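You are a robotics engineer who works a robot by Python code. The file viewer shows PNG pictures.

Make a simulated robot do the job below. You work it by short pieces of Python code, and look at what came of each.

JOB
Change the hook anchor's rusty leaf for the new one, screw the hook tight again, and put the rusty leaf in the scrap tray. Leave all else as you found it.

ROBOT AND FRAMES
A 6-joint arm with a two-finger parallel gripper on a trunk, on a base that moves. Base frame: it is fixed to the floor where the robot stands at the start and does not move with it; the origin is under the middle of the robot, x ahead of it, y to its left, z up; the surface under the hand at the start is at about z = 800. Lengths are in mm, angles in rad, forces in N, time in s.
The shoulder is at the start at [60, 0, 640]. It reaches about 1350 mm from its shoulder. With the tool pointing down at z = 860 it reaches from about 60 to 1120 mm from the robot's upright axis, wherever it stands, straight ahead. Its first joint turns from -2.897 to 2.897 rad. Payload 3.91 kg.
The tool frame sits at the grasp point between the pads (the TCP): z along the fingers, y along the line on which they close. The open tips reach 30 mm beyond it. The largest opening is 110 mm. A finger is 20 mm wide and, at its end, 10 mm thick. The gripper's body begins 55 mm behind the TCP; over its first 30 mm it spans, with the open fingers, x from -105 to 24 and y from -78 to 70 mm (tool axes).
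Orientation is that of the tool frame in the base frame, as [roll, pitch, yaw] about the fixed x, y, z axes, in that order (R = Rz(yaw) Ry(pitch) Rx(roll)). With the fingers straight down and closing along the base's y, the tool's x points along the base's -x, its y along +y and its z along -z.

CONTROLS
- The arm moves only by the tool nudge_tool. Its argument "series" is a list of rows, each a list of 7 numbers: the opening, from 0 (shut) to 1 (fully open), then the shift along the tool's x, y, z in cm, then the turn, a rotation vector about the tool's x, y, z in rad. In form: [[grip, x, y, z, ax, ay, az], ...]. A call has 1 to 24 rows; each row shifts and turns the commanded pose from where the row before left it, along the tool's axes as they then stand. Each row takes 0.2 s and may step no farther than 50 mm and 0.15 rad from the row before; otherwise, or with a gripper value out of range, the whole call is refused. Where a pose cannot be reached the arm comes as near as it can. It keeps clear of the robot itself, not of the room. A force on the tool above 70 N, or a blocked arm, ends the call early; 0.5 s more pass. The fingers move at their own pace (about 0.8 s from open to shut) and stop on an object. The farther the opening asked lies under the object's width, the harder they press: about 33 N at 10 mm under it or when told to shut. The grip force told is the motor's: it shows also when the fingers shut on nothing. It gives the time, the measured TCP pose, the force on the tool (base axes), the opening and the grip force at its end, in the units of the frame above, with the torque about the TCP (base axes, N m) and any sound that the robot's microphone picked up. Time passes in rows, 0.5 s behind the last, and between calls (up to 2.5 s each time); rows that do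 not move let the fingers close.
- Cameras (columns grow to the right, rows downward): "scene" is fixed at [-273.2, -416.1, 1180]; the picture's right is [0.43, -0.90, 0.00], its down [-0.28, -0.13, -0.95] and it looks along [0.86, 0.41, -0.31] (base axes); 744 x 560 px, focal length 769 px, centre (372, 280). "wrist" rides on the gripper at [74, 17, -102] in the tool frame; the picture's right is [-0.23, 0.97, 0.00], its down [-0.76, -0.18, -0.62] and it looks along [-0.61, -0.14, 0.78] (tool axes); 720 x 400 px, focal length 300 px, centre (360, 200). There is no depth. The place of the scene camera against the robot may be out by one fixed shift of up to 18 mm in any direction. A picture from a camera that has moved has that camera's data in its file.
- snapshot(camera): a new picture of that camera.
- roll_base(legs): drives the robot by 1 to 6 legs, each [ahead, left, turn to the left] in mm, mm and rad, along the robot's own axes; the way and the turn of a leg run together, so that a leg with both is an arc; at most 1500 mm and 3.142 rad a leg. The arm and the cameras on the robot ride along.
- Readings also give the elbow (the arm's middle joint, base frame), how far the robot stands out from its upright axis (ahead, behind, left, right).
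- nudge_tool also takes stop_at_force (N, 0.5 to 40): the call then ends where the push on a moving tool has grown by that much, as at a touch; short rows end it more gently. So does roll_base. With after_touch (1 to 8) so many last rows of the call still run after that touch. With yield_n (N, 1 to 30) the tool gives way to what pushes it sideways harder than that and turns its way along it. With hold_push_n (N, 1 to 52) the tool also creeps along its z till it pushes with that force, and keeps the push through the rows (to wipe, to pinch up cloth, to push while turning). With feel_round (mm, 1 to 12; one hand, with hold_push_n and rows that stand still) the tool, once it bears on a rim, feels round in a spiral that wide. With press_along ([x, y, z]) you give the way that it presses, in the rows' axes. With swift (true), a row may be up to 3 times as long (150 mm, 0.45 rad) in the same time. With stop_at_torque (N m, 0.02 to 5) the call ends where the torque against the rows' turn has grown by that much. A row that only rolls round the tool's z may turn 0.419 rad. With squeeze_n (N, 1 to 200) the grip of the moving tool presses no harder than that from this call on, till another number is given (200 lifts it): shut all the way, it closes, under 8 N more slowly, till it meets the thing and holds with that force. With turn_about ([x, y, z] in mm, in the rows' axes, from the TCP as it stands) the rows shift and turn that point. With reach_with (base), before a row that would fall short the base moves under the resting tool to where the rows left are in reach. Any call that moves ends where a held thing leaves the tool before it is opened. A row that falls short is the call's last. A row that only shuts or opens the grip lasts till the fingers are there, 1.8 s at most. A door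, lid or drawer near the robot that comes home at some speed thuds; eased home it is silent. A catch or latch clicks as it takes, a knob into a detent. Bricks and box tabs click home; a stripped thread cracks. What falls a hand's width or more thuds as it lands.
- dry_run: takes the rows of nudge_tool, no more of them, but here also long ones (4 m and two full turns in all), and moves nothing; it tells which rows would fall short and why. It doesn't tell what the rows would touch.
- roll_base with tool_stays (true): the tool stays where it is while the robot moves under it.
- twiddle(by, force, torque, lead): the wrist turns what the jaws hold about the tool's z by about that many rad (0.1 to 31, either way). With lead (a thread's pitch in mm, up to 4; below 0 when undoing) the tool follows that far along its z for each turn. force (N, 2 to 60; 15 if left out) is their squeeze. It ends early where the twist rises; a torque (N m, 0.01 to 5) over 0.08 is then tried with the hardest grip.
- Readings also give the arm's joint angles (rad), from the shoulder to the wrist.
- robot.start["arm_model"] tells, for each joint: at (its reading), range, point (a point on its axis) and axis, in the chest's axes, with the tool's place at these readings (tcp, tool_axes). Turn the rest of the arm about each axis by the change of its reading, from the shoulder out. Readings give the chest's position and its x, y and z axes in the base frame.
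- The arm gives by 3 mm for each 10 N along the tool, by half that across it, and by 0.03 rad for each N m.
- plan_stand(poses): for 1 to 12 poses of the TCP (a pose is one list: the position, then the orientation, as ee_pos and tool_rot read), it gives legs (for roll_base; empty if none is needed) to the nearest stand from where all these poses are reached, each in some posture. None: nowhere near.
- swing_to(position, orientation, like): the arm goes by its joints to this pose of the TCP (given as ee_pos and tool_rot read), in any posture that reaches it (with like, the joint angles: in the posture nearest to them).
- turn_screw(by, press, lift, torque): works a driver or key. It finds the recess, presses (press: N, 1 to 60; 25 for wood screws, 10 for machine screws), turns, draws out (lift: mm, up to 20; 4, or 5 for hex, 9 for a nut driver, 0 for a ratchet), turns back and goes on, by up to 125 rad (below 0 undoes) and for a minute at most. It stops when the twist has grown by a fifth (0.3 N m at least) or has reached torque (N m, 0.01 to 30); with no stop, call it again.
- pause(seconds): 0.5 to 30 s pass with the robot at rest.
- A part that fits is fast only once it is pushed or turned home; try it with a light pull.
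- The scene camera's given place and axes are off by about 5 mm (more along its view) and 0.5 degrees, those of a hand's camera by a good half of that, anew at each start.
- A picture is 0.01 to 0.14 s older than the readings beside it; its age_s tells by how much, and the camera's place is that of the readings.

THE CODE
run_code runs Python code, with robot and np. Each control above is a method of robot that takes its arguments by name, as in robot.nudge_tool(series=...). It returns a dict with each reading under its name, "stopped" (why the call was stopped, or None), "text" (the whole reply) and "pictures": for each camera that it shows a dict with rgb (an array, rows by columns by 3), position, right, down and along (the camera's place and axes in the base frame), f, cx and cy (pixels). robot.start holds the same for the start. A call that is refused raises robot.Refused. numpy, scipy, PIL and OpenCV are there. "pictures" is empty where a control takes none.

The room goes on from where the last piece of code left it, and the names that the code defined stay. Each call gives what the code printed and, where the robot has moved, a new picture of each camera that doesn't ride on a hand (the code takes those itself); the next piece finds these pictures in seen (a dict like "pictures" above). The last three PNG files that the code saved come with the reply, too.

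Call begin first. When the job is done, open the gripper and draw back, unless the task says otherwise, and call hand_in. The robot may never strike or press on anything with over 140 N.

Request:
begin()

```text
The code runs in /workdir/runs/start0.
time: 0.0
ee_pos: [668.0, 428.0, 1049.7]
tool_rot: [3.142, 0.0, -3.14]
force: [0.8, 0.2, -0.2]
ft_torque: [0.0, -0.01, -0.02]
gripper_width: 109.9
finger_force: 0.0
joint angles: [-0.614, 0.25, 0.0, 1.304, -0.002, 1.585, 0.614]
elbow: [218.8, 110.9, 1203.7]
robot x, y, heading: [0.6, 1.4, 0.0]
stands out: [778.0, 305.0, 498.0, 305.0]
chest position: [62.6, 1.3, 639.1]
chest axes: [[1.0, 0.0, -0.0036], [0.0, 1.0, -0.0019], [0.0036, 0.0019, 1.0]]
at 0 s; pictures: scene
```

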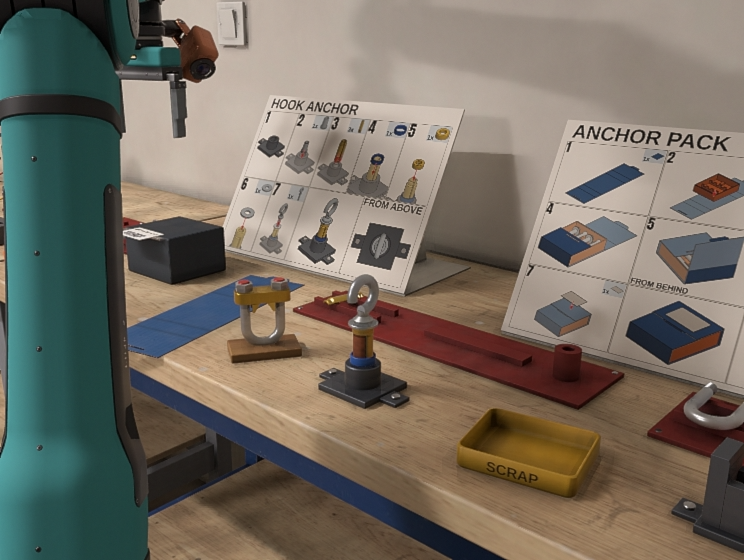

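```python
from PIL import Image
import pprint
s=robot.start
print({k:v for k,v in s.items() if k not in('pictures',)})
def show(p,name,box=None,z=1):
    im=Image.fromarray(p['rgb'])
    if box: im=im.crop(box)
    if z!=1: im=im.resize((int(im.width*z),int(im.height*z)),Image.LANCZOS)
    im.save(name)
w=robot.snapshot(camera='wrist')
print(w.keys())
wp=w['pictures']['wrist']
print({k:v for k,v in wp.items() if k!='rgb'})
show(wp,'w.png',z=1.5)
sp=s['pictures']['scene']
print({k:v for k,v in sp.items() if k!='rgb'})
show(sp,'card.png',(215,85,475,305),4)
show(sp,'anchor.png',(280,255,460,425),5)
```

```text
{'stopped': None, 'text': 'time: 0.0\nee_pos: [668.0, 428.0, 1049.7]\ntool_rot: [3.142, 0.0, -3.14]\nforce: [0.8, 0.2, -0.2]\nft_torque: [0.0, -0.01, -0.02]\ngripper_width: 109.9\nfinger_force: 0.0\njoint angles: [-0.614, 0.25, 0.0, 1.304, -0.002, 1.585, 0.614]\nelbow: [218.8, 110.9, 1203.7]\nrobot x, y, heading: [0.6, 1.4, 0.0]\nstands out: [778.0, 305.0, 498.0, 305.0]\nchest position: [62.6, 1.3, 639.1]\nchest axes: [[1.0, 0.0, -0.0036], [0.0, 1.0, -0.0019], [0.0036, 0.0019, 1.0]]', 'time': 0.0, 'ee_pos': [668.0, 428.0, 1049.7], 'tool_rot': [3.142, 0.0, -3.14], 'force': [0.8, 0.2, -0.2], 'ft_torque': [0.0, -0.01, -0.02], 'gripper_width': 109.9, 'finger_force': 0.0, 'joint angles': [-0.614, 0.25, 0.0, 1.304, -0.002, 1.585, 0.614], 'elbow': [218.8, 110.9, 1203.7], 'robot x, y, heading': [0.6, 1.4, 0.0], 'stands out': [778.0, 305.0, 498.0, 305.0], 'chest position': [62.6, 1.3, 639.1], 'chest axes': [[1.0, 0.0, -0.0036], [0.0, 1.0, -0.0019], [0.0036, 0.0019, 1.0]], 'arm_model': {'at': [-0.61488, 0.25045, 0.0, 1.30306, -0.00122, 1.58424, 0.61383], 'range': [[-2.86234, 2.86234], [-1.46608, 2.05949], [0.0, 0.0], [0.03491, 2.56563], [-2.86234, 2.86234], [-2.00713, 2.00713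], [-3.00197, 3.00197]], 'point': [[-1.8, -0.9, -149.3], [-2.3, -1.2, 0.7], [33.0, 23.9, 173.2], [152.2, 108.3, 564.4], [294.4, 208.7, 614.3], [598.3, 423.3, 622.3], [598.8, 423.5, 552.3]], 'axis': [[0.0036, 0.0019, -1.0], [-0.5768, 0.8169, -0.0005], [0.0, 0.0, 0.0], [-0.5768, 0.8169, -0.0005], [0.8167, 0.5767, 0.0213], [-0.5768, 0.8169, -0.0017], [0.0074, 0.0031, -1.0]], 'slides': [False, False, False, False, False, False, False], 'tcp': [599.8, 423.9, 417.3], 'tool_axes': [[-1.0, -0.0009, -0.0074], [-0.0009, 1.0, 0.0031], [0.0074, 0.0031, -1.0]]}}
dict_keys(['stopped', 'text', 'taken', 'pictures'])
{'position': array([ 594.1,  444.6, 1151.9]), 'right': array([ 0.2281,  0.9737, -0.0011]), 'down': array([ 0.7612, -0.1776,  0.6238]), 'along': array([ 0.6072, -0.1432, -0.7816]), 'f': 299.6, 'cx': 360.0, 'cy': 200.0, 'age_s': 0.094}
{'position': array([-273.2, -416.1, 1180. ]), 'right': array([ 0.4278, -0.9039,  0.    ]), 'down': array([-0.2784, -0.1318, -0.9514]), 'along': array([ 0.8599,  0.407 , -0.3081]), 'f': 769.3, 'cx': 372.0, 'cy': 280.0, 'age_s': 0.07}
at 0 s; pictures: w.png, card.png, anchor.png
```

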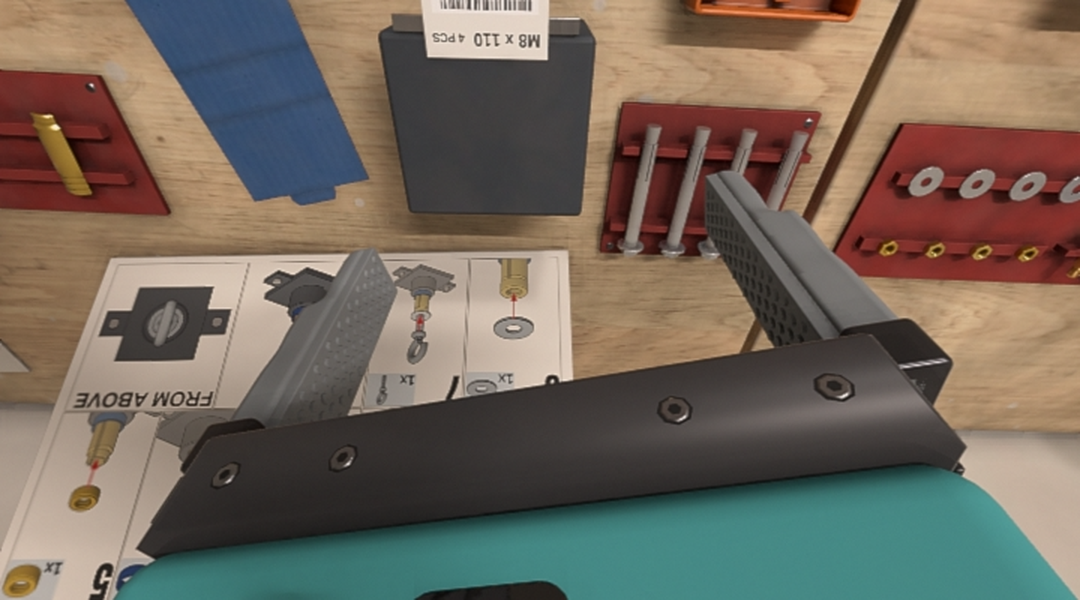

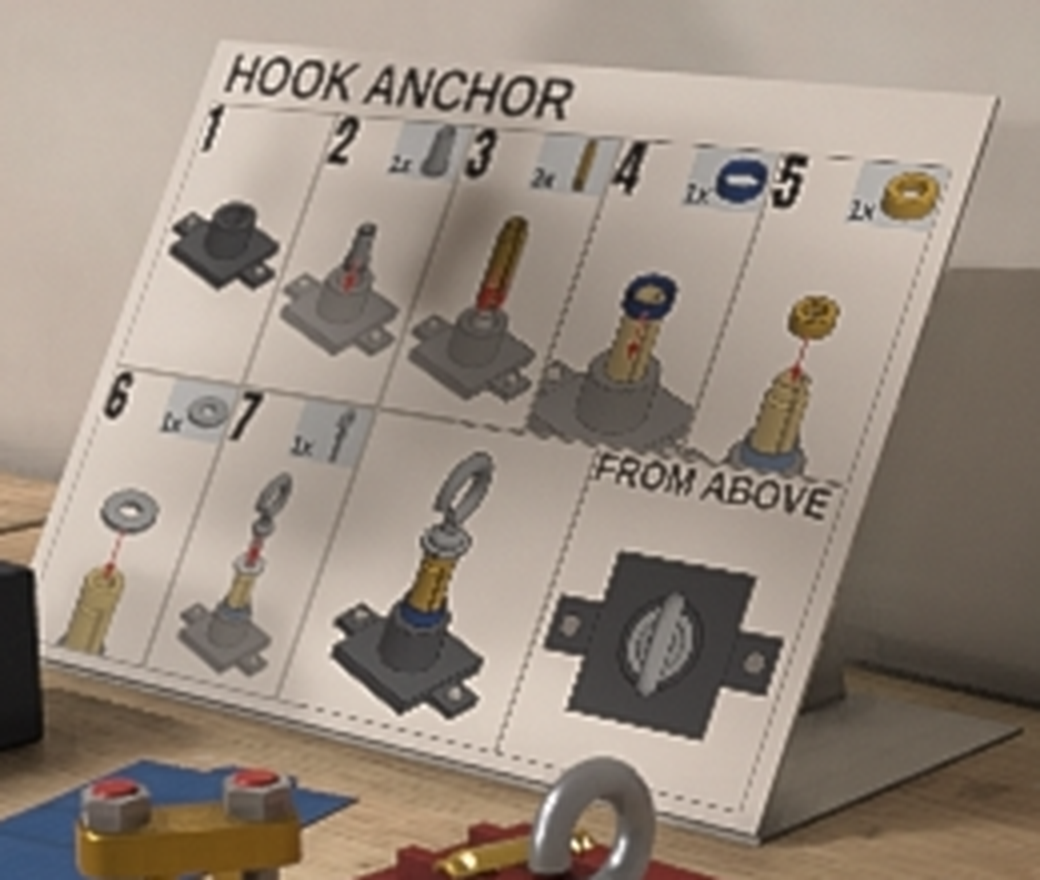

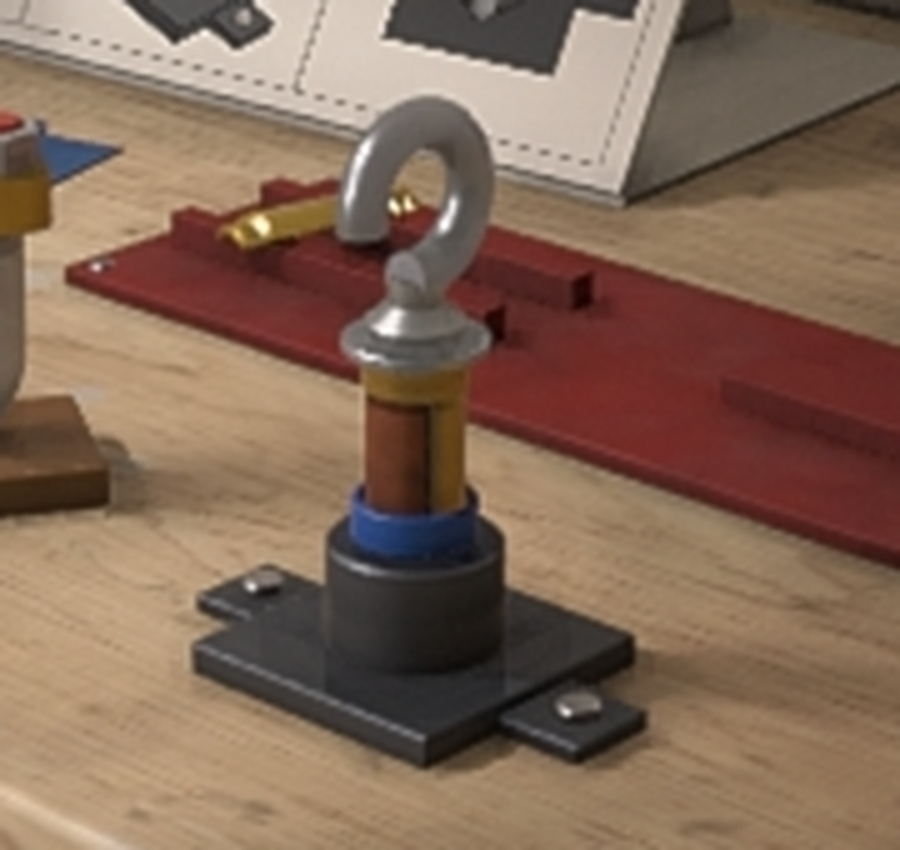

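```python
from scipy.spatial.transform import Rotation as Rot
np.set_printoptions(precision=2,suppress=True,linewidth=150)
def ray(p,u,v):
    d=np.array(p['along'])+np.array(p['right'])*(u-p['cx'])/p['f']+np.array(p['down'])*(v-p['cy'])/p['f']
    return np.array(p['position'],float),d/np.linalg.norm(d)
def onz(p,u,v,z):
    o,d=ray(p,u,v); return o+d*(z-o[2])/d[2]
def proj(p,X):
    X=np.array(X,float)-p['position']; z=X@p['along']
    return np.array([p['cx']+p['f']*(X@p['right'])/z,p['cy']+p['f']*(X@p['down'])/z])
def tri(obs):
    A=np.zeros((3,3));b=np.zeros(3)
    for p,u,v in obs:
        o,d=ray(p,u,v);M=np.eye(3)-np.outer(d,d);A+=M;b+=M@o
    X=np.linalg.solve(A,b)
    return X,[proj(p,X)-[u,v] for p,u,v in obs]
for n,(u,v) in dict(anchorfront=(365,408),anchorleft=(319,390),anchorright=(407,388),scrap1=(458,464),scrap2=(570,497),scrap3=(598,460),red1=(294,310),red2=(578,408),red3=(624,376),holder=(566,377),card1=(405,294),card2=(225,250),ubolt=(265,357),edge1=(130,365),edge2=(500,555),card3=(502,333)).items():
    print(n,onz(sp,u,v,800))
print(onz(wp,62/1.5,155/1.5,812), onz(sp,342,298,812))
print(onz(wp,170/1.5,213/1.5,804), onz(wp,105/1.5,73/1.5,804), onz(wp,108/1.5,257/1.5,800), onz(wp,567/1.5,251/1.5,800))
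```

```text
anchorfront [386.49 -95.66 800.  ]
anchorleft [403.25 -30.72 800.  ]
anchorright [ 449.76 -117.23  800.  ]
scrap1 [ 323.51 -221.42  800.  ]
scrap2 [ 314.45 -325.67  800.  ]
scrap3 [ 385.86 -336.89  800.  ]
red1 [613.69 127.16 800.  ]
red2 [ 483.   -299.57  800.  ]
red3 [ 586.2 -332.   800. ]
holder [ 554.76 -271.9   800.  ]
card1 [746.46  11.09 800.  ]
card2 [833.17 404.   800.  ]
ubolt [454.65  73.38 800.  ]
edge1 [365.53 206.27 800.  ]
edge2 [ 214.3  -293.29  800.  ]
card3 [ 655.34 -166.76  800.  ]
[635.3   56.27 812.  ] [658.83  73.1  812.  ]
[699.09  93.22 804.  ] [594.71 128.34 804.  ] [726.07  -0.27 800.  ] [816.88 417.54 800.  ]
at 0 s; pictures: none, as the robot has not moved
```

```python
import pickle
S={'r':robot.start,'grip':1.0}
def Rof(r): return Rot.from_euler('xyz',r['tool_rot']).as_matrix()
def cur(): 
    r=S['r']; return np.array(r['ee_pos'],float),Rof(r)
def brief(r):
    print('t',r['time'],'pos',r['ee_pos'],'rot',r['tool_rot'],'F',r['force'],'T',r['ft_torque'],'w',r['gripper_width'],'ff',r['finger_force'],'stop',r['stopped'])
    extra=[l for l in r['text'].split('\n') if not l.startswith(('time','ee_pos','tool_rot','force:','ft_torque','gripper_width','finger_force','joint angles','elbow','robot x','stands out','chest'))]
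    if extra: print('   ',' | '.join(extra))
def Rdown(yaw,tilt=0.0):
    # yaw 0: tool x along base -x, y along +y; tilt about tool y
    R0=np.diag([-1.,1,-1])
    return Rot.from_euler('z',yaw).as_matrix()@R0@Rot.from_euler('y',tilt).as_matrix()
def rows_to(p0,R0,p1,R1,grip,step=40,astep=0.12):
    rv=Rot.from_matrix(R0.T@R1).as_rotvec()
    n=int(max(1,np.ceil(np.linalg.norm(p1-p0)/step),np.ceil(np.linalg.norm(rv)/astep)))
    rows=[];R=R0.copy();dR=Rot.from_rotvec(rv/n).as_matrix()
    for i in range(n):
        d=R.T@((p1-p0)/n)/10
        rows.append([float(grip),*map(float,d),*map(float,rv/n)]);R=R@dR
    return rows
def nud(rows,quiet=False,**kw):
    r=robot.nudge_tool(series=rows,**kw);S['r']=r;S['grip']=rows[-1][0]
    if not quiet: brief(r)
    return r
def goto(p=None,R=None,grip=None,step=40,astep=0.12,quiet=False,fix=0,**kw):
    p0,R0=cur()
    p=p0 if p is None else np.array(p,float); R=R0 if R is None else R
    g=S['grip'] if grip is None else grip
    rows=rows_to(p0,R0,p,R,g,step,astep)
    while rows:
        r=nud(rows[:24],quiet=True,**kw);rows=rows[24:]
        if r['stopped']: break
    for i in range(fix):
        if r['stopped']: break
        p0,R0=cur()
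        if np.linalg.norm(p0-p)<0.25 and np.linalg.norm(Rot.from_matrix(R0.T@R).as_rotvec())<0.003: break
        r=nud(rows_to(p0,R0,p,R,g,step,astep),quiet=True,**kw)
    if not quiet: brief(r)
    return r
PICS={}
def snap(name,cam='wrist',save=True,box=None,z=1.5):
    p=robot.snapshot(camera=cam)['pictures'][cam]
    p=dict(p); p['tcp'],p['R']=cur()
    PICS[name]=p
    if save: show(p,name+'.png',box,z)
    return p
PICS['w0']=wp;PICS['s0']=sp
print(tri([(sp,294,310),(wp,105/1.5,73/1.5)]),tri([(sp,405,294),(wp,108/1.5,257/1.5)]))
goto([520,100,1060],Rdown(0))
snap('w1')
goto([500,-90,1060],Rdown(0))
snap('w2')
```

```text
(array([597.64, 122.05, 802.96]), [array([-2.82,  2.18]), array([-1.95,  4.19])]) (array([725.61,   3.81, 805.7 ]), [array([-0.93,  1.25]), array([-0.92,  1.45])])
t 3.1 pos [518.3, 97.4, 1060.8] rot [3.142, 0.0, -3.14] F [-0.4, 0.1, 0.3] T [-0.01, 0.03, 0.0] w 109.9 ff 0.0 stop None
    joints allow a turn about the tool's z of: [2.793, -3.142]
t 4.6 pos [497.6, -88.8, 1060.8] rot [3.137, 0.002, -3.141] F [-0.5, -0.6, 0.3] T [0.01, 0.01, 0.01] w 109.9 ff 0.1 stop None
    joints allow a turn about the tool's z of: [3.142, -2.793]
at 5 s; pictures: scene, w1.png, w2.png
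```

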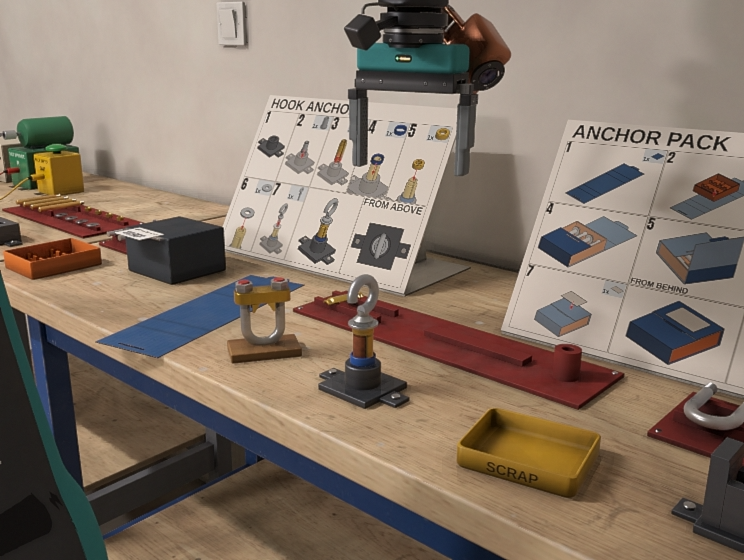

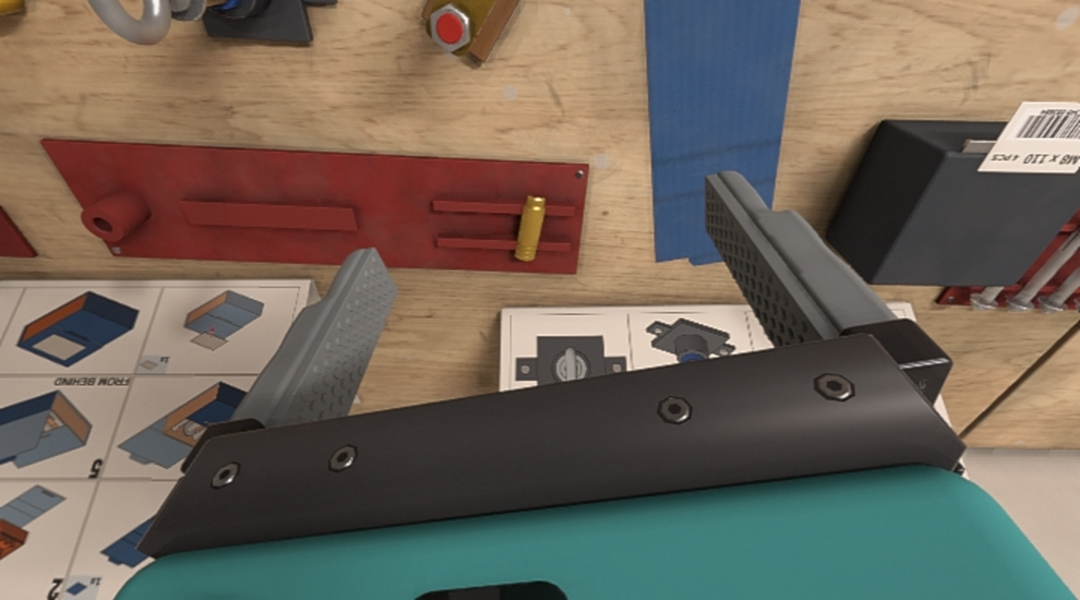

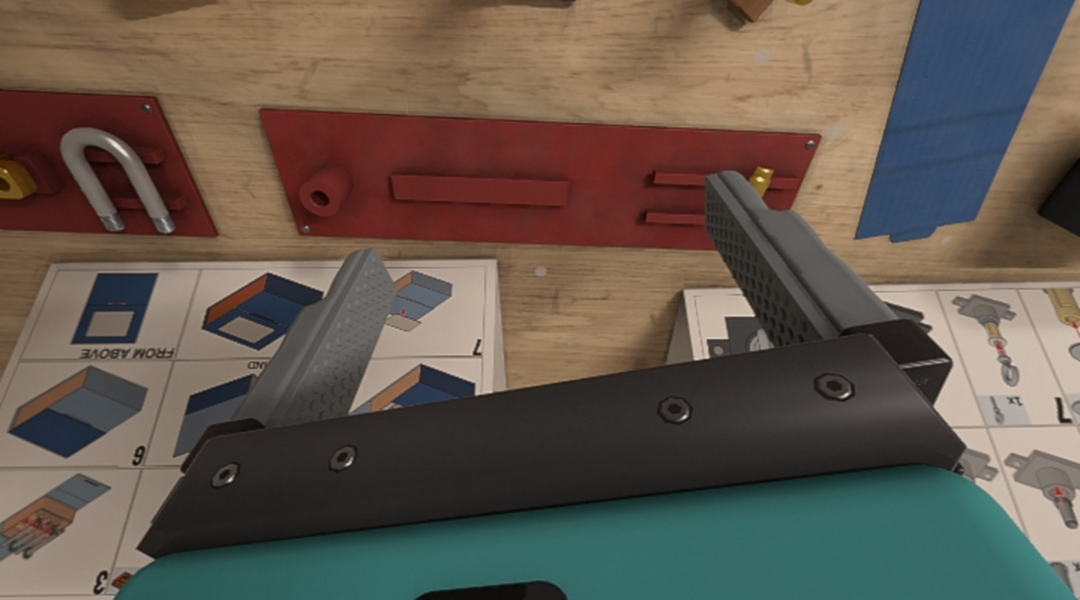

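```python
def showr(p,name,box=None,z=1.5):
    im=Image.fromarray(p['rgb'])
    if box: im=im.crop(box)
    im=im.resize((int(im.width*z),int(im.height*z)),Image.LANCZOS).rotate(180)
    im.save(name)
R=Rdown(0,0.6); print(R)
print(tri([(sp,465,109),(sp,465,109)]) if False else '')
R=Rdown(0.0,-0.6); print(R)
```

```text
[[-0.83  0.   -0.56]
 [ 0.    1.    0.  ]
 [ 0.56  0.   -0.83]]

[[-0.83  0.    0.56]
 [ 0.    1.    0.  ]
 [-0.56  0.   -0.83]]
at 5 s; pictures: none, as the robot has not moved
```

```python
goto([600,200,1060],Rdown(-0.2,-0.3))
goto([690,230,1000],Rdown(0.0,-0.75))
p=snap('c1',save=False);showr(p,'c1.png',z=2)
```

```text
t 6.8 pos [599.6, 202.5, 1057.2] rot [-3.137, 0.3, 2.944] F [-0.2, 1.1, 0.3] T [0.02, -0.06, 0.0] w 109.9 ff 0.1 stop None
    joints allow a turn about the tool's z of: [2.269, -3.665]
t 8.4 pos [693.1, 230.1, 1001.0] rot [3.139, 0.744, 3.137] F [-0.3, -0.2, 0.0] T [0.01, -0.01, 0.02] w 109.9 ff 0.1 stop None
    joints allow a turn about the tool's z of: [2.269, -3.665]
at 8 s; pictures: scene, c1.png
```

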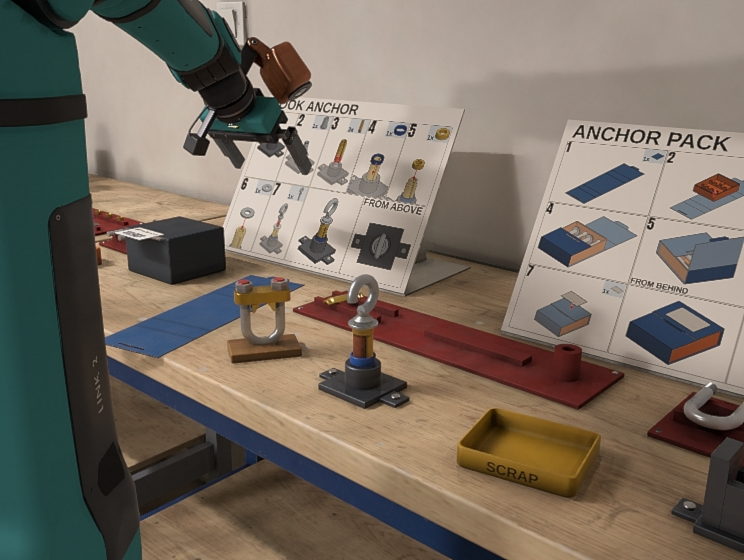

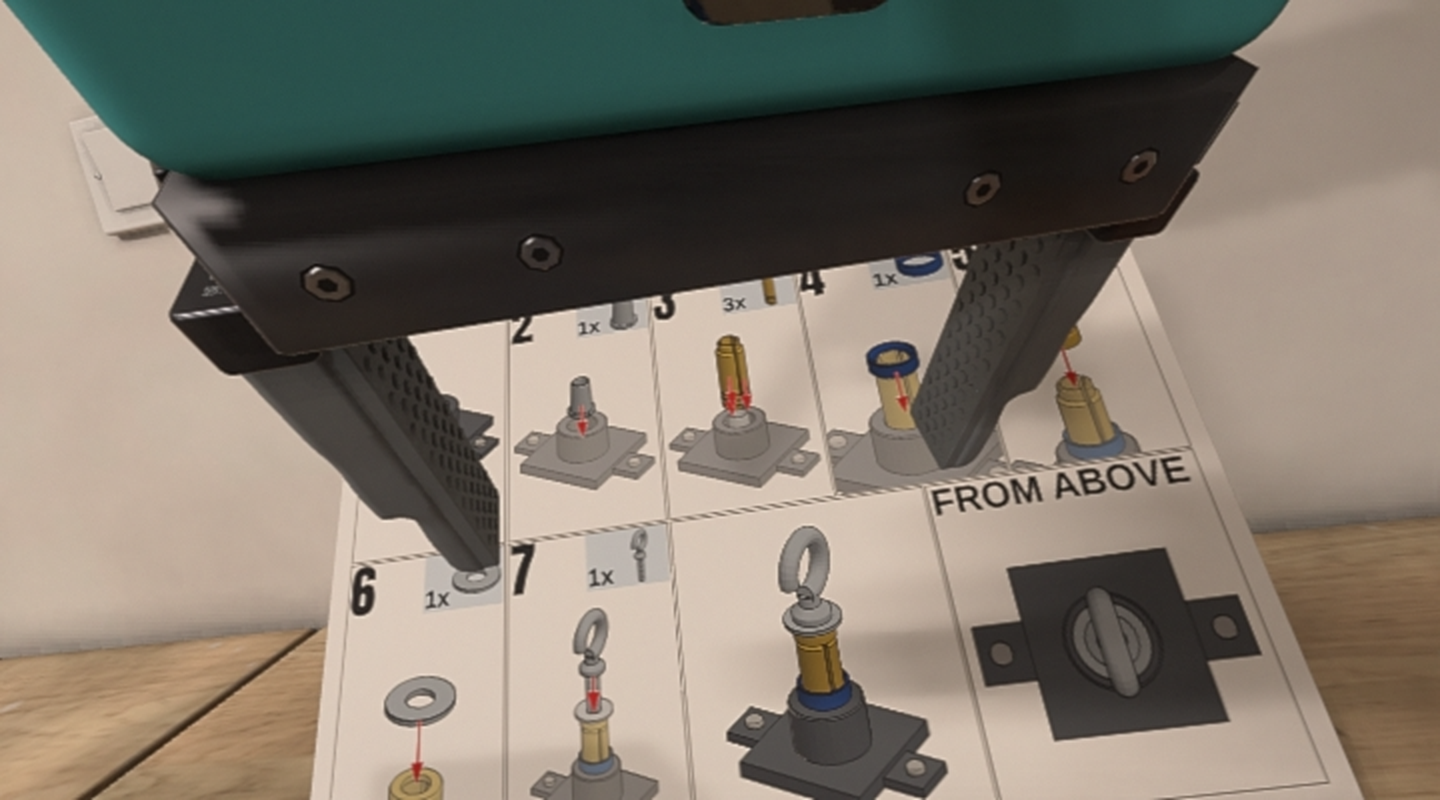

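```python
c1=PICS['c1']
print(tri([(sp,387.5,135),(c1,720-885/2,400-279/2)]))
print(tri([(sp,215+543/4,85+180/4),(c1,720-734/2,400-304/2)]))
print(tri([(sp,215+130/4,85+510/4),(c1,720-420/2,400-700/2)]))
```

```text
(array([ 878.58,  101.39, 1021.  ]), [array([-0.13, -1.22]), array([-0.51, -1.85])])
(array([ 903.19,  180.73, 1021.39]), [array([-0.13, -0.67]), array([-0.37, -1.05])])
(array([850.11, 366.31, 867.79]), [array([-1.81,  1.29]), array([-2.96,  4.1 ])])
at 8 s; pictures: none, as the robot has not moved
```

```python
goto([770,160,1040],Rdown(-0.2,-0.65))
p=snap('c2',save=False);showr(p,'c2.png',box=(100,0,620,300),z=3)
goto([755,100,1040],Rdown(-0.2,-0.65))
p=snap('c3',save=False);showr(p,'c3.png',box=(100,0,620,300),z=3)
```

```text
t 9.6 pos [770.8, 156.7, 1039.6] rot [-3.141, 0.652, 2.943] F [-0.2, -0.4, -0.4] T [0.01, 0.0, -0.02] w 109.9 ff 0.1 stop None
    joints allow a turn about the tool's z of: [2.269, -3.665]
t 10.6 pos [753.5, 99.7, 1040.3] rot [-3.138, 0.656, 2.943] F [0.0, 0.0, 0.1] T [0.01, -0.01, -0.03] w 109.9 ff 0.0 stop None
    joints allow a turn about the tool's z of: [2.443, -3.491]
at 11 s; pictures: scene, c2.png, c3.png
```

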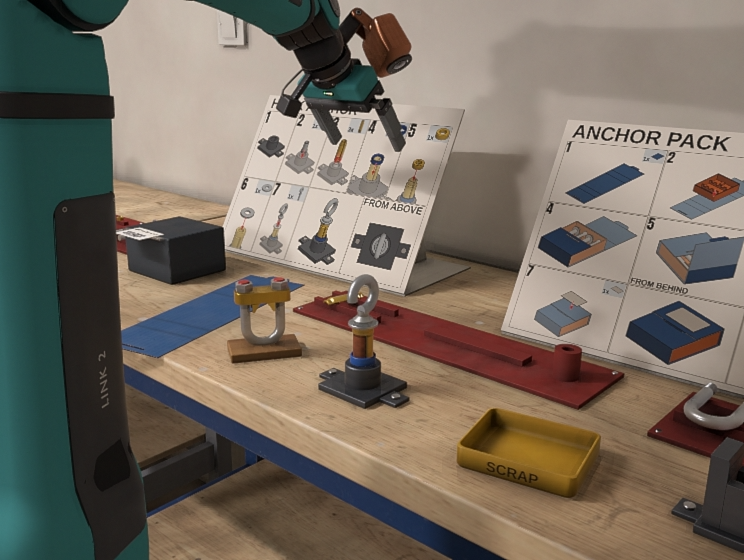

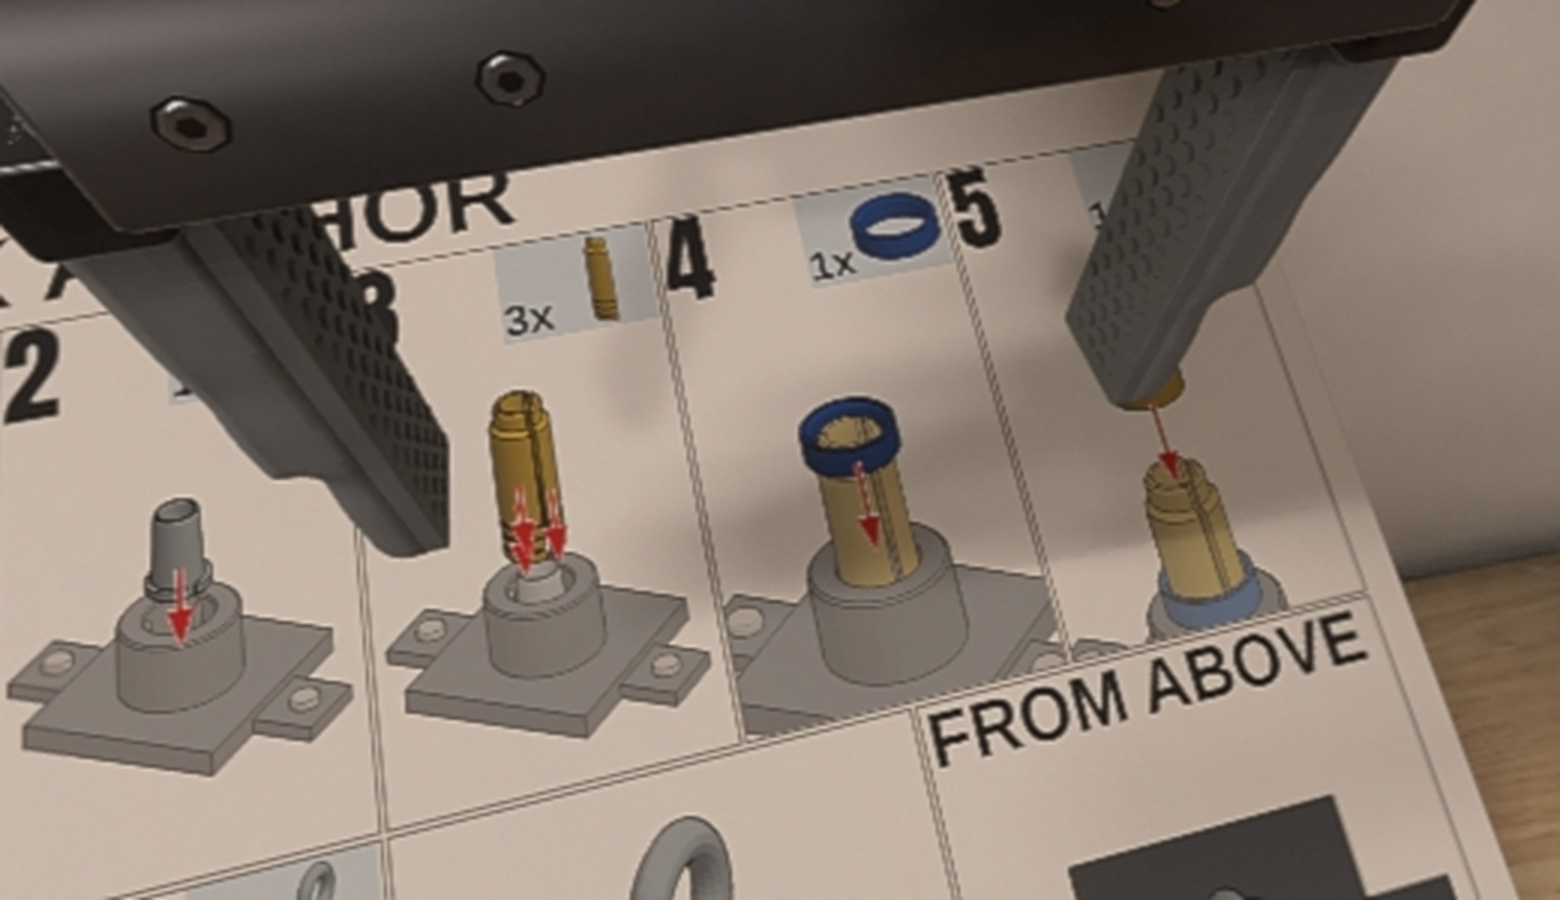

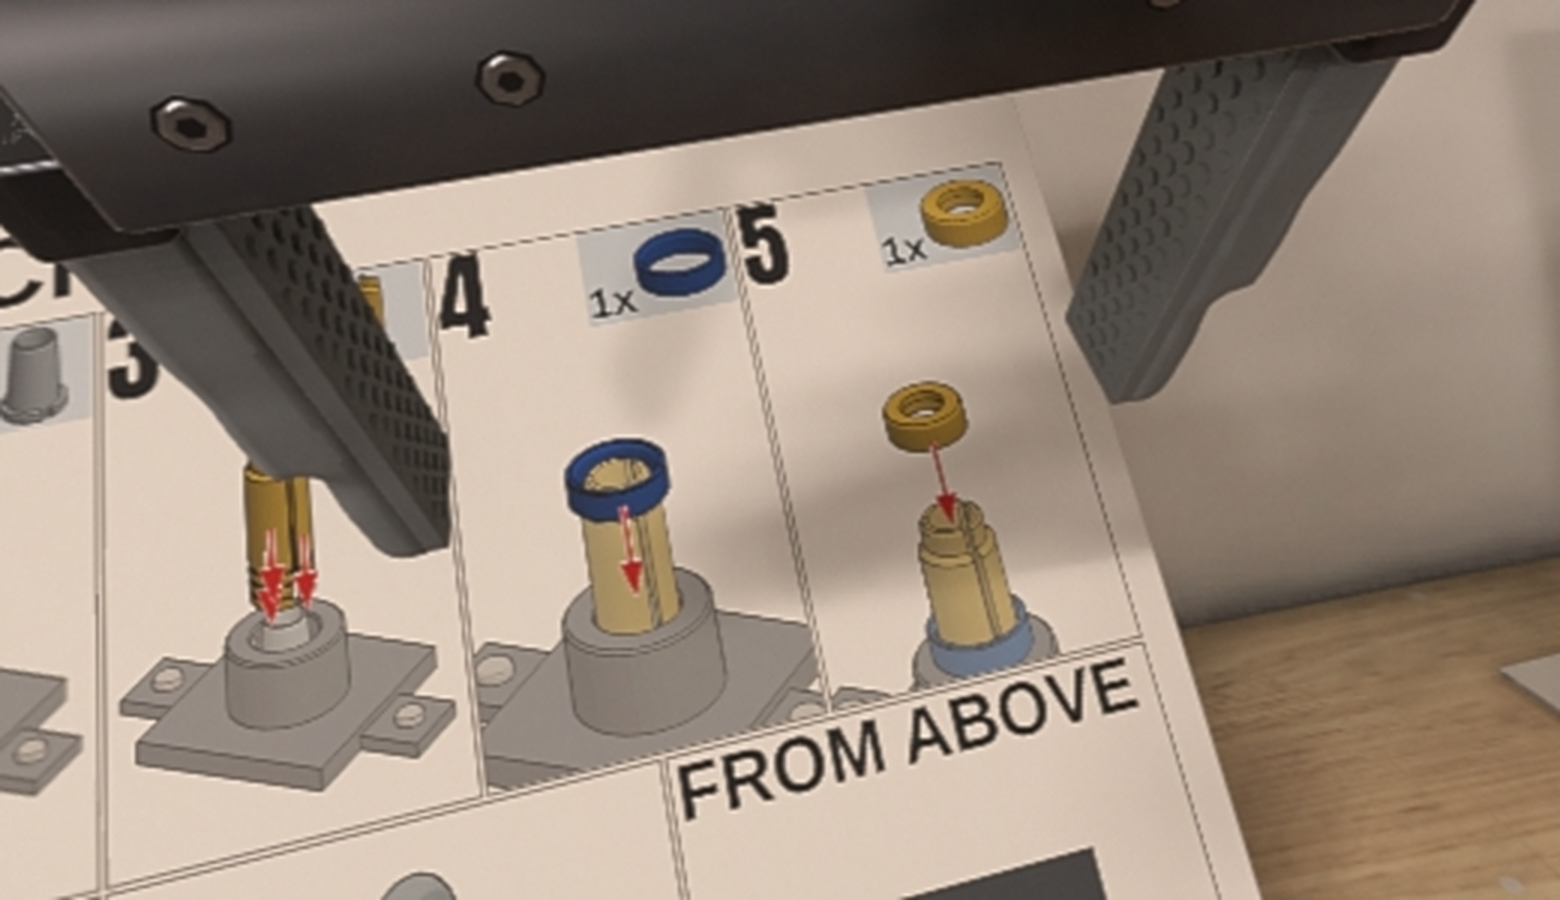

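```python
goto([600,50,1060],Rdown(0,-0.3),quiet=True)
goto([420,-80,1010],Rdown(0,0))
snap('a1')
goto([400,-80,990],Rdown(0,-0.35))
snap('a2')
```

```text
t 13.8 pos [417.6, -78.6, 1008.7] rot [3.135, 0.001, 3.139] F [0.0, 0.3, 0.1] T [-0.02, 0.0, -0.03] w 109.9 ff 0.0 stop None
    joints allow a turn about the tool's z of: [3.142, -2.793]
t 15.0 pos [402.6, -79.6, 992.0] rot [-3.133, 0.343, -3.138] F [0.2, 0.4, -0.1] T [0.0, -0.03, 0.0] w 109.9 ff 0.0 stop None
    joints allow a turn about the tool's z of: [3.316, -2.618]
at 15 s; pictures: scene, a1.png, a2.png
```

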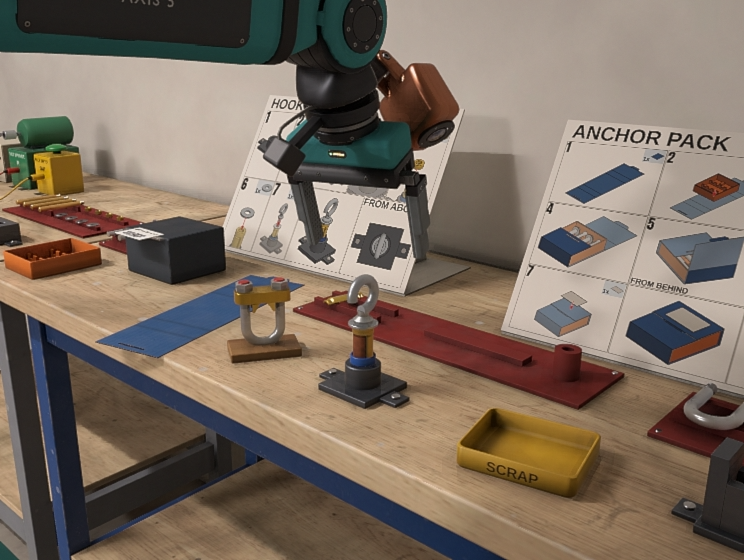

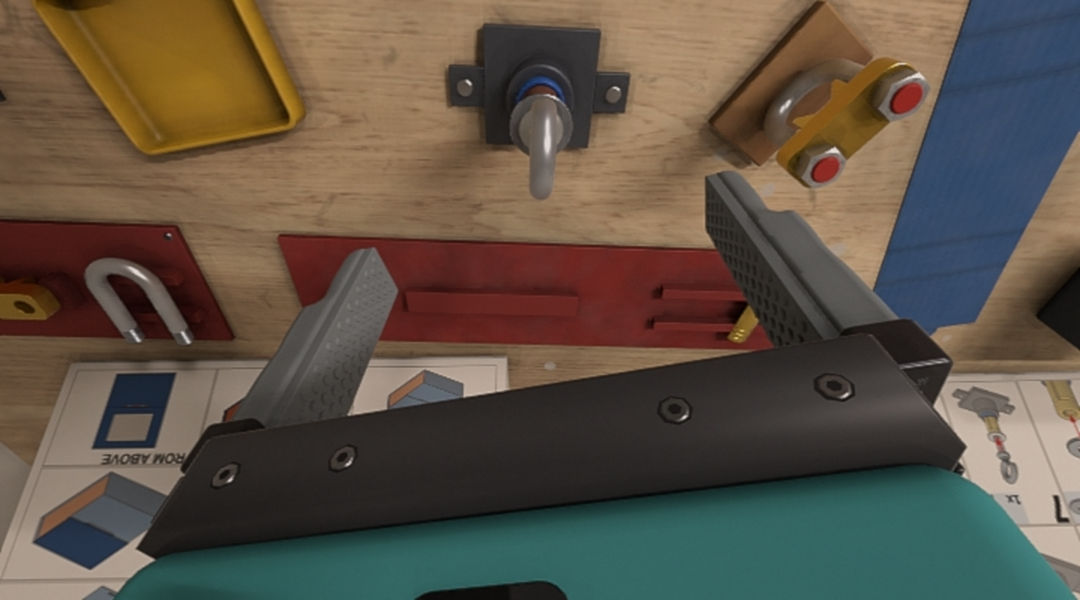

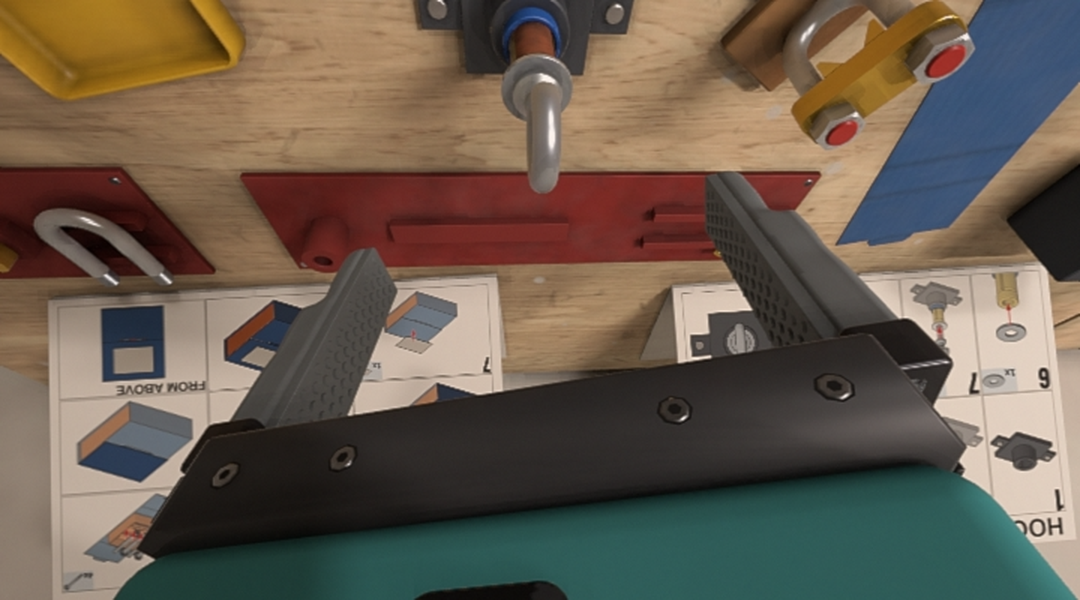

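```python
a1=PICS['a1'];a2=PICS['a2']
for n,(q1,q2,q3) in dict(sL=((464,87),(436,9),(395.6,396)),sR=((613,94),(614,14),(332.6,371))).items():
    print(n,tri([(a1,q1[0]/1.5,q1[1]/1.5),(a2,q2[0]/1.5,q2[1]/1.5)]),tri([(a1,q1[0]/1.5,q1[1]/1.5),(a2,q2[0]/1.5,q2[1]/1.5),(sp,*q3)]))
for i,yaw in enumerate([0.8,1.6,2.4,1.2,-0.8,-1.6,-2.4]):
    c=np.array([405,-75,990.])
    R=Rdown(yaw,0)
    off=Rot.from_euler('z',yaw).apply([-25,0,0])
    if i==3: off=Rot.from_euler('z',yaw).apply([0,60,20])
    goto(c+off,R,quiet=True,astep=0.14)
    robot.pause(seconds=0.5); S['r']=robot.pause(seconds=0.5)
    snap(f'k{i}',save=False)
    print(S['r']['ee_pos'],S['r']['tool_rot'])
def mosaic(names,fn,cols=2,box=None,z=1):
    ims=[]
    for n in names:
        im=Image.fromarray(PICS[n]['rgb'])
        if box: im=im.crop(box)
        ims.append(im.resize((int(im.width*z),int(im.height*z)),Image.LANCZOS))
    w,h=ims[0].size;rows=(len(ims)+cols-1)//cols
    M=Image.new('RGB',(w*cols,h*rows))
    for i,im in enumerate(ims): M.paste(im,((i%cols)*w,(i//cols)*h))
    M.save(fn)
mosaic([f'k{i}' for i in range(7)],'m.png',cols=2,box=(0,0,720,280))
```

```text
sL (array([ 401.55, -121.18,  811.16]), [array([ 0.4 , -0.06]), array([-0.5 ,  0.13])]) (array([ 402.02, -121.95,  811.81]), [array([-0.31,  0.86]), array([-1.24,  1.45]), array([-1.88,  0.79])])
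sR (array([426.46, -32.21, 811.53]), [array([ 0.87, -0.28]), array([-1.04,  0.38])]) (array([426.28, -33.34, 813.62]), [array([-0.05,  0.41]), array([-2.07,  1.85]), array([-1.92,  0.41])])
[388.4, -93.3, 989.4] [-3.141, 0.003, -2.345]
[405.1, -98.4, 990.1] [3.141, 0.001, -1.545]
[422.5, -93.6, 990.1] [-3.141, 0.003, -0.736]
[349.8, -53.6, 1010.4] [-3.136, 0.005, -1.943]
[387.7, -55.0, 988.7] [-3.134, 0.0, 2.344]
[405.9, -51.9, 990.8] [3.135, 0.002, 1.542]
[424.9, -57.9, 987.6] [-3.137, 0.0, 0.74]
at 37 s; pictures: scene, m.png
```

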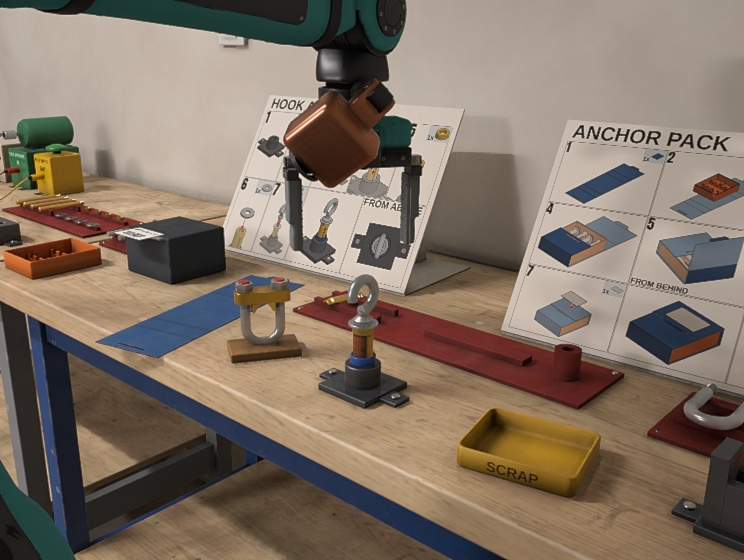

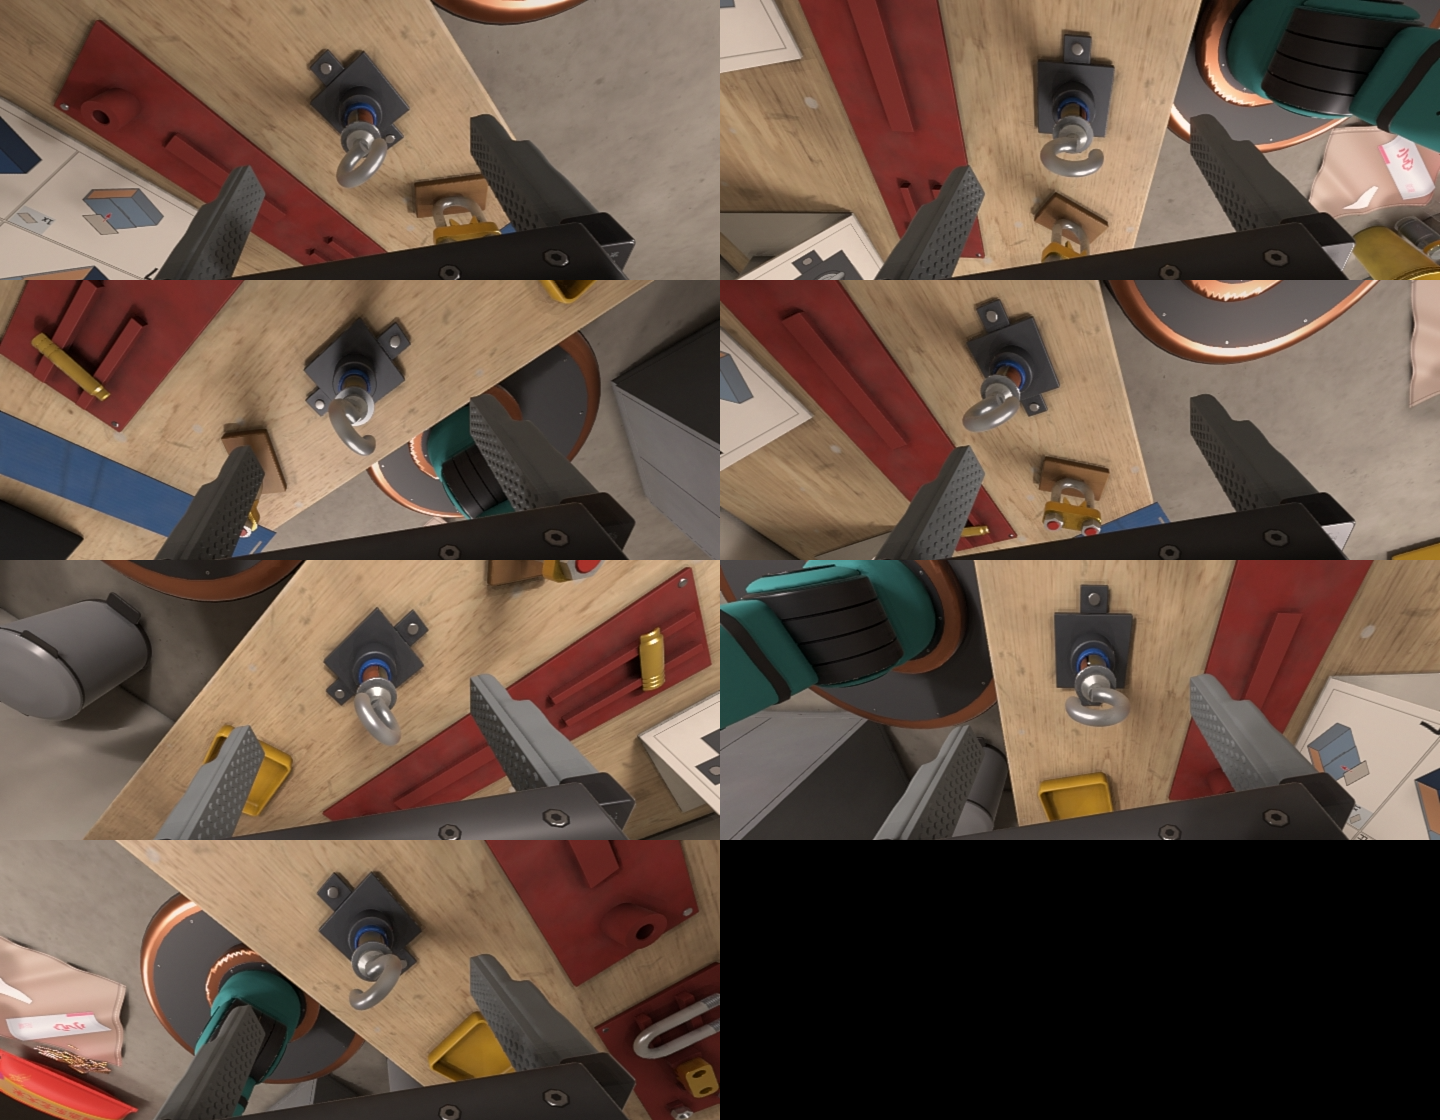

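```python
import cv2
from scipy.optimize import least_squares
p=PICS['k1']
Rc0=p['R'].T@np.array([p['right'],p['down'],p['along']]).T; tc0=p['R'].T@(p['position']-p['tcp'])
for n in ['a1','a2','k0','k5']:
    q=PICS[n]; print(q['R'].T@(q['position']-q['tcp']), Rot.from_matrix(Rc0.T@q['R'].T@np.array([q['right'],q['down'],q['along']]).T).as_rotvec()*1000)
print(Rc0,tc0)
CAL=np.zeros(8)
def campose(p,cal):
    Rc=np.array([p['right'],p['down'],p['along']]).T
    U,_,Vt=np.linalg.svd(Rc);Rc=U@Vt
    return p['position']+Rc@cal[:3], Rc@Rot.from_rotvec(cal[3:6]).as_matrix()
def projc(p,X,cal=None):
    if cal is None: cal=CAL if p['f']<400 else SCAL
    o,Rc=campose(p,cal); Y=(np.asarray(X,float)-o)@Rc
    xy=Y[...,:2]/Y[...,2:3]; r2=(xy**2).sum(-1,keepdims=True)
    return xy*(1+cal[7]*r2)*p['f']*(1+cal[6])+[p['cx'],p['cy']]
def rayc(p,uv,cal=None):
    if cal is None: cal=CAL if p['f']<400 else SCAL
    o,Rc=campose(p,cal); xd=(np.asarray(uv,float)-[p['cx'],p['cy']])/(p['f']*(1+cal[6])); xy=xd.copy()
    for _ in range(6): xy=xd/(1+cal[7]*(xy**2).sum(-1,keepdims=True))
    d=np.concatenate([xy,np.ones(xy.shape[:-1]+(1,))],-1)@Rc.T
    return o,d/np.linalg.norm(d,axis=-1,keepdims=True)
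def onzc(p,uv,z,cal=None):
    o,d=rayc(p,uv,cal); return o+d*((z-o[2])/d[...,2:3])
SCAL=np.zeros(8)
gm=np.zeros((400,720),np.uint8)
cv2.fillPoly(gm,[np.array([[0,400],[70,400],[85,360],[130,275],[235,158],[272,175],[245,270],[470,232],[462,108],[490,105],[545,140],[640,230],[660,310],[720,360],[720,400]])],1)
def ortho(p,z,x0,x1,y0,y1,res=1.0,cal=None):
    xs=np.arange(x0,x1,res);ys=np.arange(y0,y1,res)
    X,Y=np.meshgrid(xs,ys,indexing='ij');P=np.stack([X,Y,np.full_like(X,z,dtype=float)],-1)
    uv=(projc(p,P,cal)-0.5).astype(np.float32)
    im=cv2.remap(p['rgb'],uv[...,0],uv[...,1],cv2.INTER_CUBIC)
    ok=cv2.remap((1-gm) if p['f']<400 else np.ones(p['rgb'].shape[:2],np.uint8),uv[...,0],uv[...,1],cv2.INTER_NEAREST)
    ok=ok*(((P-p['position'])@p['along'])>10)
    return im,ok
names=['w1','w2','a1','a2']+[f'k{i}' for i in range(7)]
def matches(names,z,cal,S_=8,H=16,box=(230,760,-350,250)):
    O={}
    for n in names:
        im,ok=ortho(PICS[n],z,*box,cal=cal)
        f=im.astype(np.float32);g=f.mean(2)
        wood=(f[...,0]>110)&(f[...,1]/(f[...,0]+1)>0.68)&(f[...,1]/(f[...,0]+1)<0.9)&(f[...,2]/(f[...,0]+1)>0.42)&(f[...,2]/(f[...,0]+1)<0.75)
        g=cv2.GaussianBlur(g,(0,0),1.0)-cv2.GaussianBlur(g,(0,0),5)
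        O[n]=(g,cv2.erode((ok*wood).astype(np.uint8),np.ones((2*H+9,2*H+9),np.uint8),borderValue=0))
    M=[]
    for i,a in enumerate(names):
        for b in names[i+1:]:
            ga,oa=O[a];gb,ob=O[b]
            for x in range(H+S_,ga.shape[0]-H-S_,14):
                for y in range(H+S_,ga.shape[1]-H-S_,14):
                    if oa[x,y] and ob[x,y]:
                        r=cv2.matchTemplate(gb[x-H-S_:x+H+S_+1,y-H-S_:y+H+S_+1],ga[x-H:x+H+1,y-H:y+H+1],cv2.TM_CCOEFF_NORMED)
                        k=np.unravel_index(r.argmax(),r.shape)
                        if r[k]>0.75 and 0<k[0]<2*S_ and 0<k[1]<2*S_:
                            gx=(r[k[0]+1,k[1]]-r[k[0]-1,k[1]])/2;gy=(r[k[0],k[1]+1]-r[k[0],k[1]-1])/2
                            hxx=r[k[0]+1,k[1]]+r[k[0]-1,k[1]]-2*r[k];hyy=r[k[0],k[1]+1]+r[k[0],k[1]-1]-2*r[k]
                            hxy=(r[k[0]+1,k[1]+1]+r[k[0]-1,k[1]-1]-r[k[0]+1,k[1]-1]-r[k[0]-1,k[1]+1])/4
                            Hm=np.array([[hxx,hxy],[hxy,hyy]])
                            if np.linalg.eigvalsh(Hm).max()>-0.01: continue
                            d=np.array(k)-S_-np.linalg.solve(Hm,[gx,gy])
                            Pa=np.array([box[0]+x,box[2]+y,z]);Pb=Pa+[d[0],d[1],0]
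                            M.append((a,b,projc(PICS[a],Pa,cal),projc(PICS[b],Pb,cal)))
    return M
M=matches(names,800,CAL);print(len(M))
def group(M):
    G={}
    for a,b,ua,ub in M: G.setdefault((a,b),[]).append(np.r_[ua,ub])
    return {k:np.array(v) for k,v in G.items()}
G=group(M)
def res(x,free):
    cal=np.zeros(8);cal[free]=x[:len(free)];z=x[-1]
    out=[(onzc(PICS[a],v[:,:2],z,cal)-onzc(PICS[b],v[:,2:],z,cal))[:,:2].ravel() for (a,b),v in G.items()]
    return np.concatenate(out)
for free in ([],list(range(6)),list(range(8))):
    o=least_squares(res,np.r_[np.zeros(len(free)),800],args=(free,),loss='soft_l1',f_scale=0.3,x_scale='jac')
    print(np.round(o.x,4).tolist(),np.median(abs(o.fun)),np.std(o.fun))
```

```text
[ 74.24  16.77 -99.77] [-3.4   0.32  2.71]
[  75.85   18.   -102.74] [-0.03 -0.05  2.85]
[  72.82   18.08 -102.03] [ 0.63 -0.57  3.73]
[ 73.4   16.85 -99.74] [ 1.46 -3.08  2.76]
[[-0.22 -0.76 -0.61]
 [ 0.97 -0.17 -0.14]
 [ 0.   -0.62  0.78]] [  73.92   19.48 -102.16]
957
[804.2064] 2.0211315816661113 2.692175606782598
[0.9541, -1.607, -4.1312, -0.001, 0.0, 0.0064, 800.6612] 0.7539737949947778 1.088037556998555
[0.9984, -1.6675, -6.0672, -0.001, -0.0002, 0.0065, 0.0066, -0.0006, 800.5549] 0.7289787657460352 1.0852232603471288
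at 37 s; pictures: none, as the robot has not moved
```

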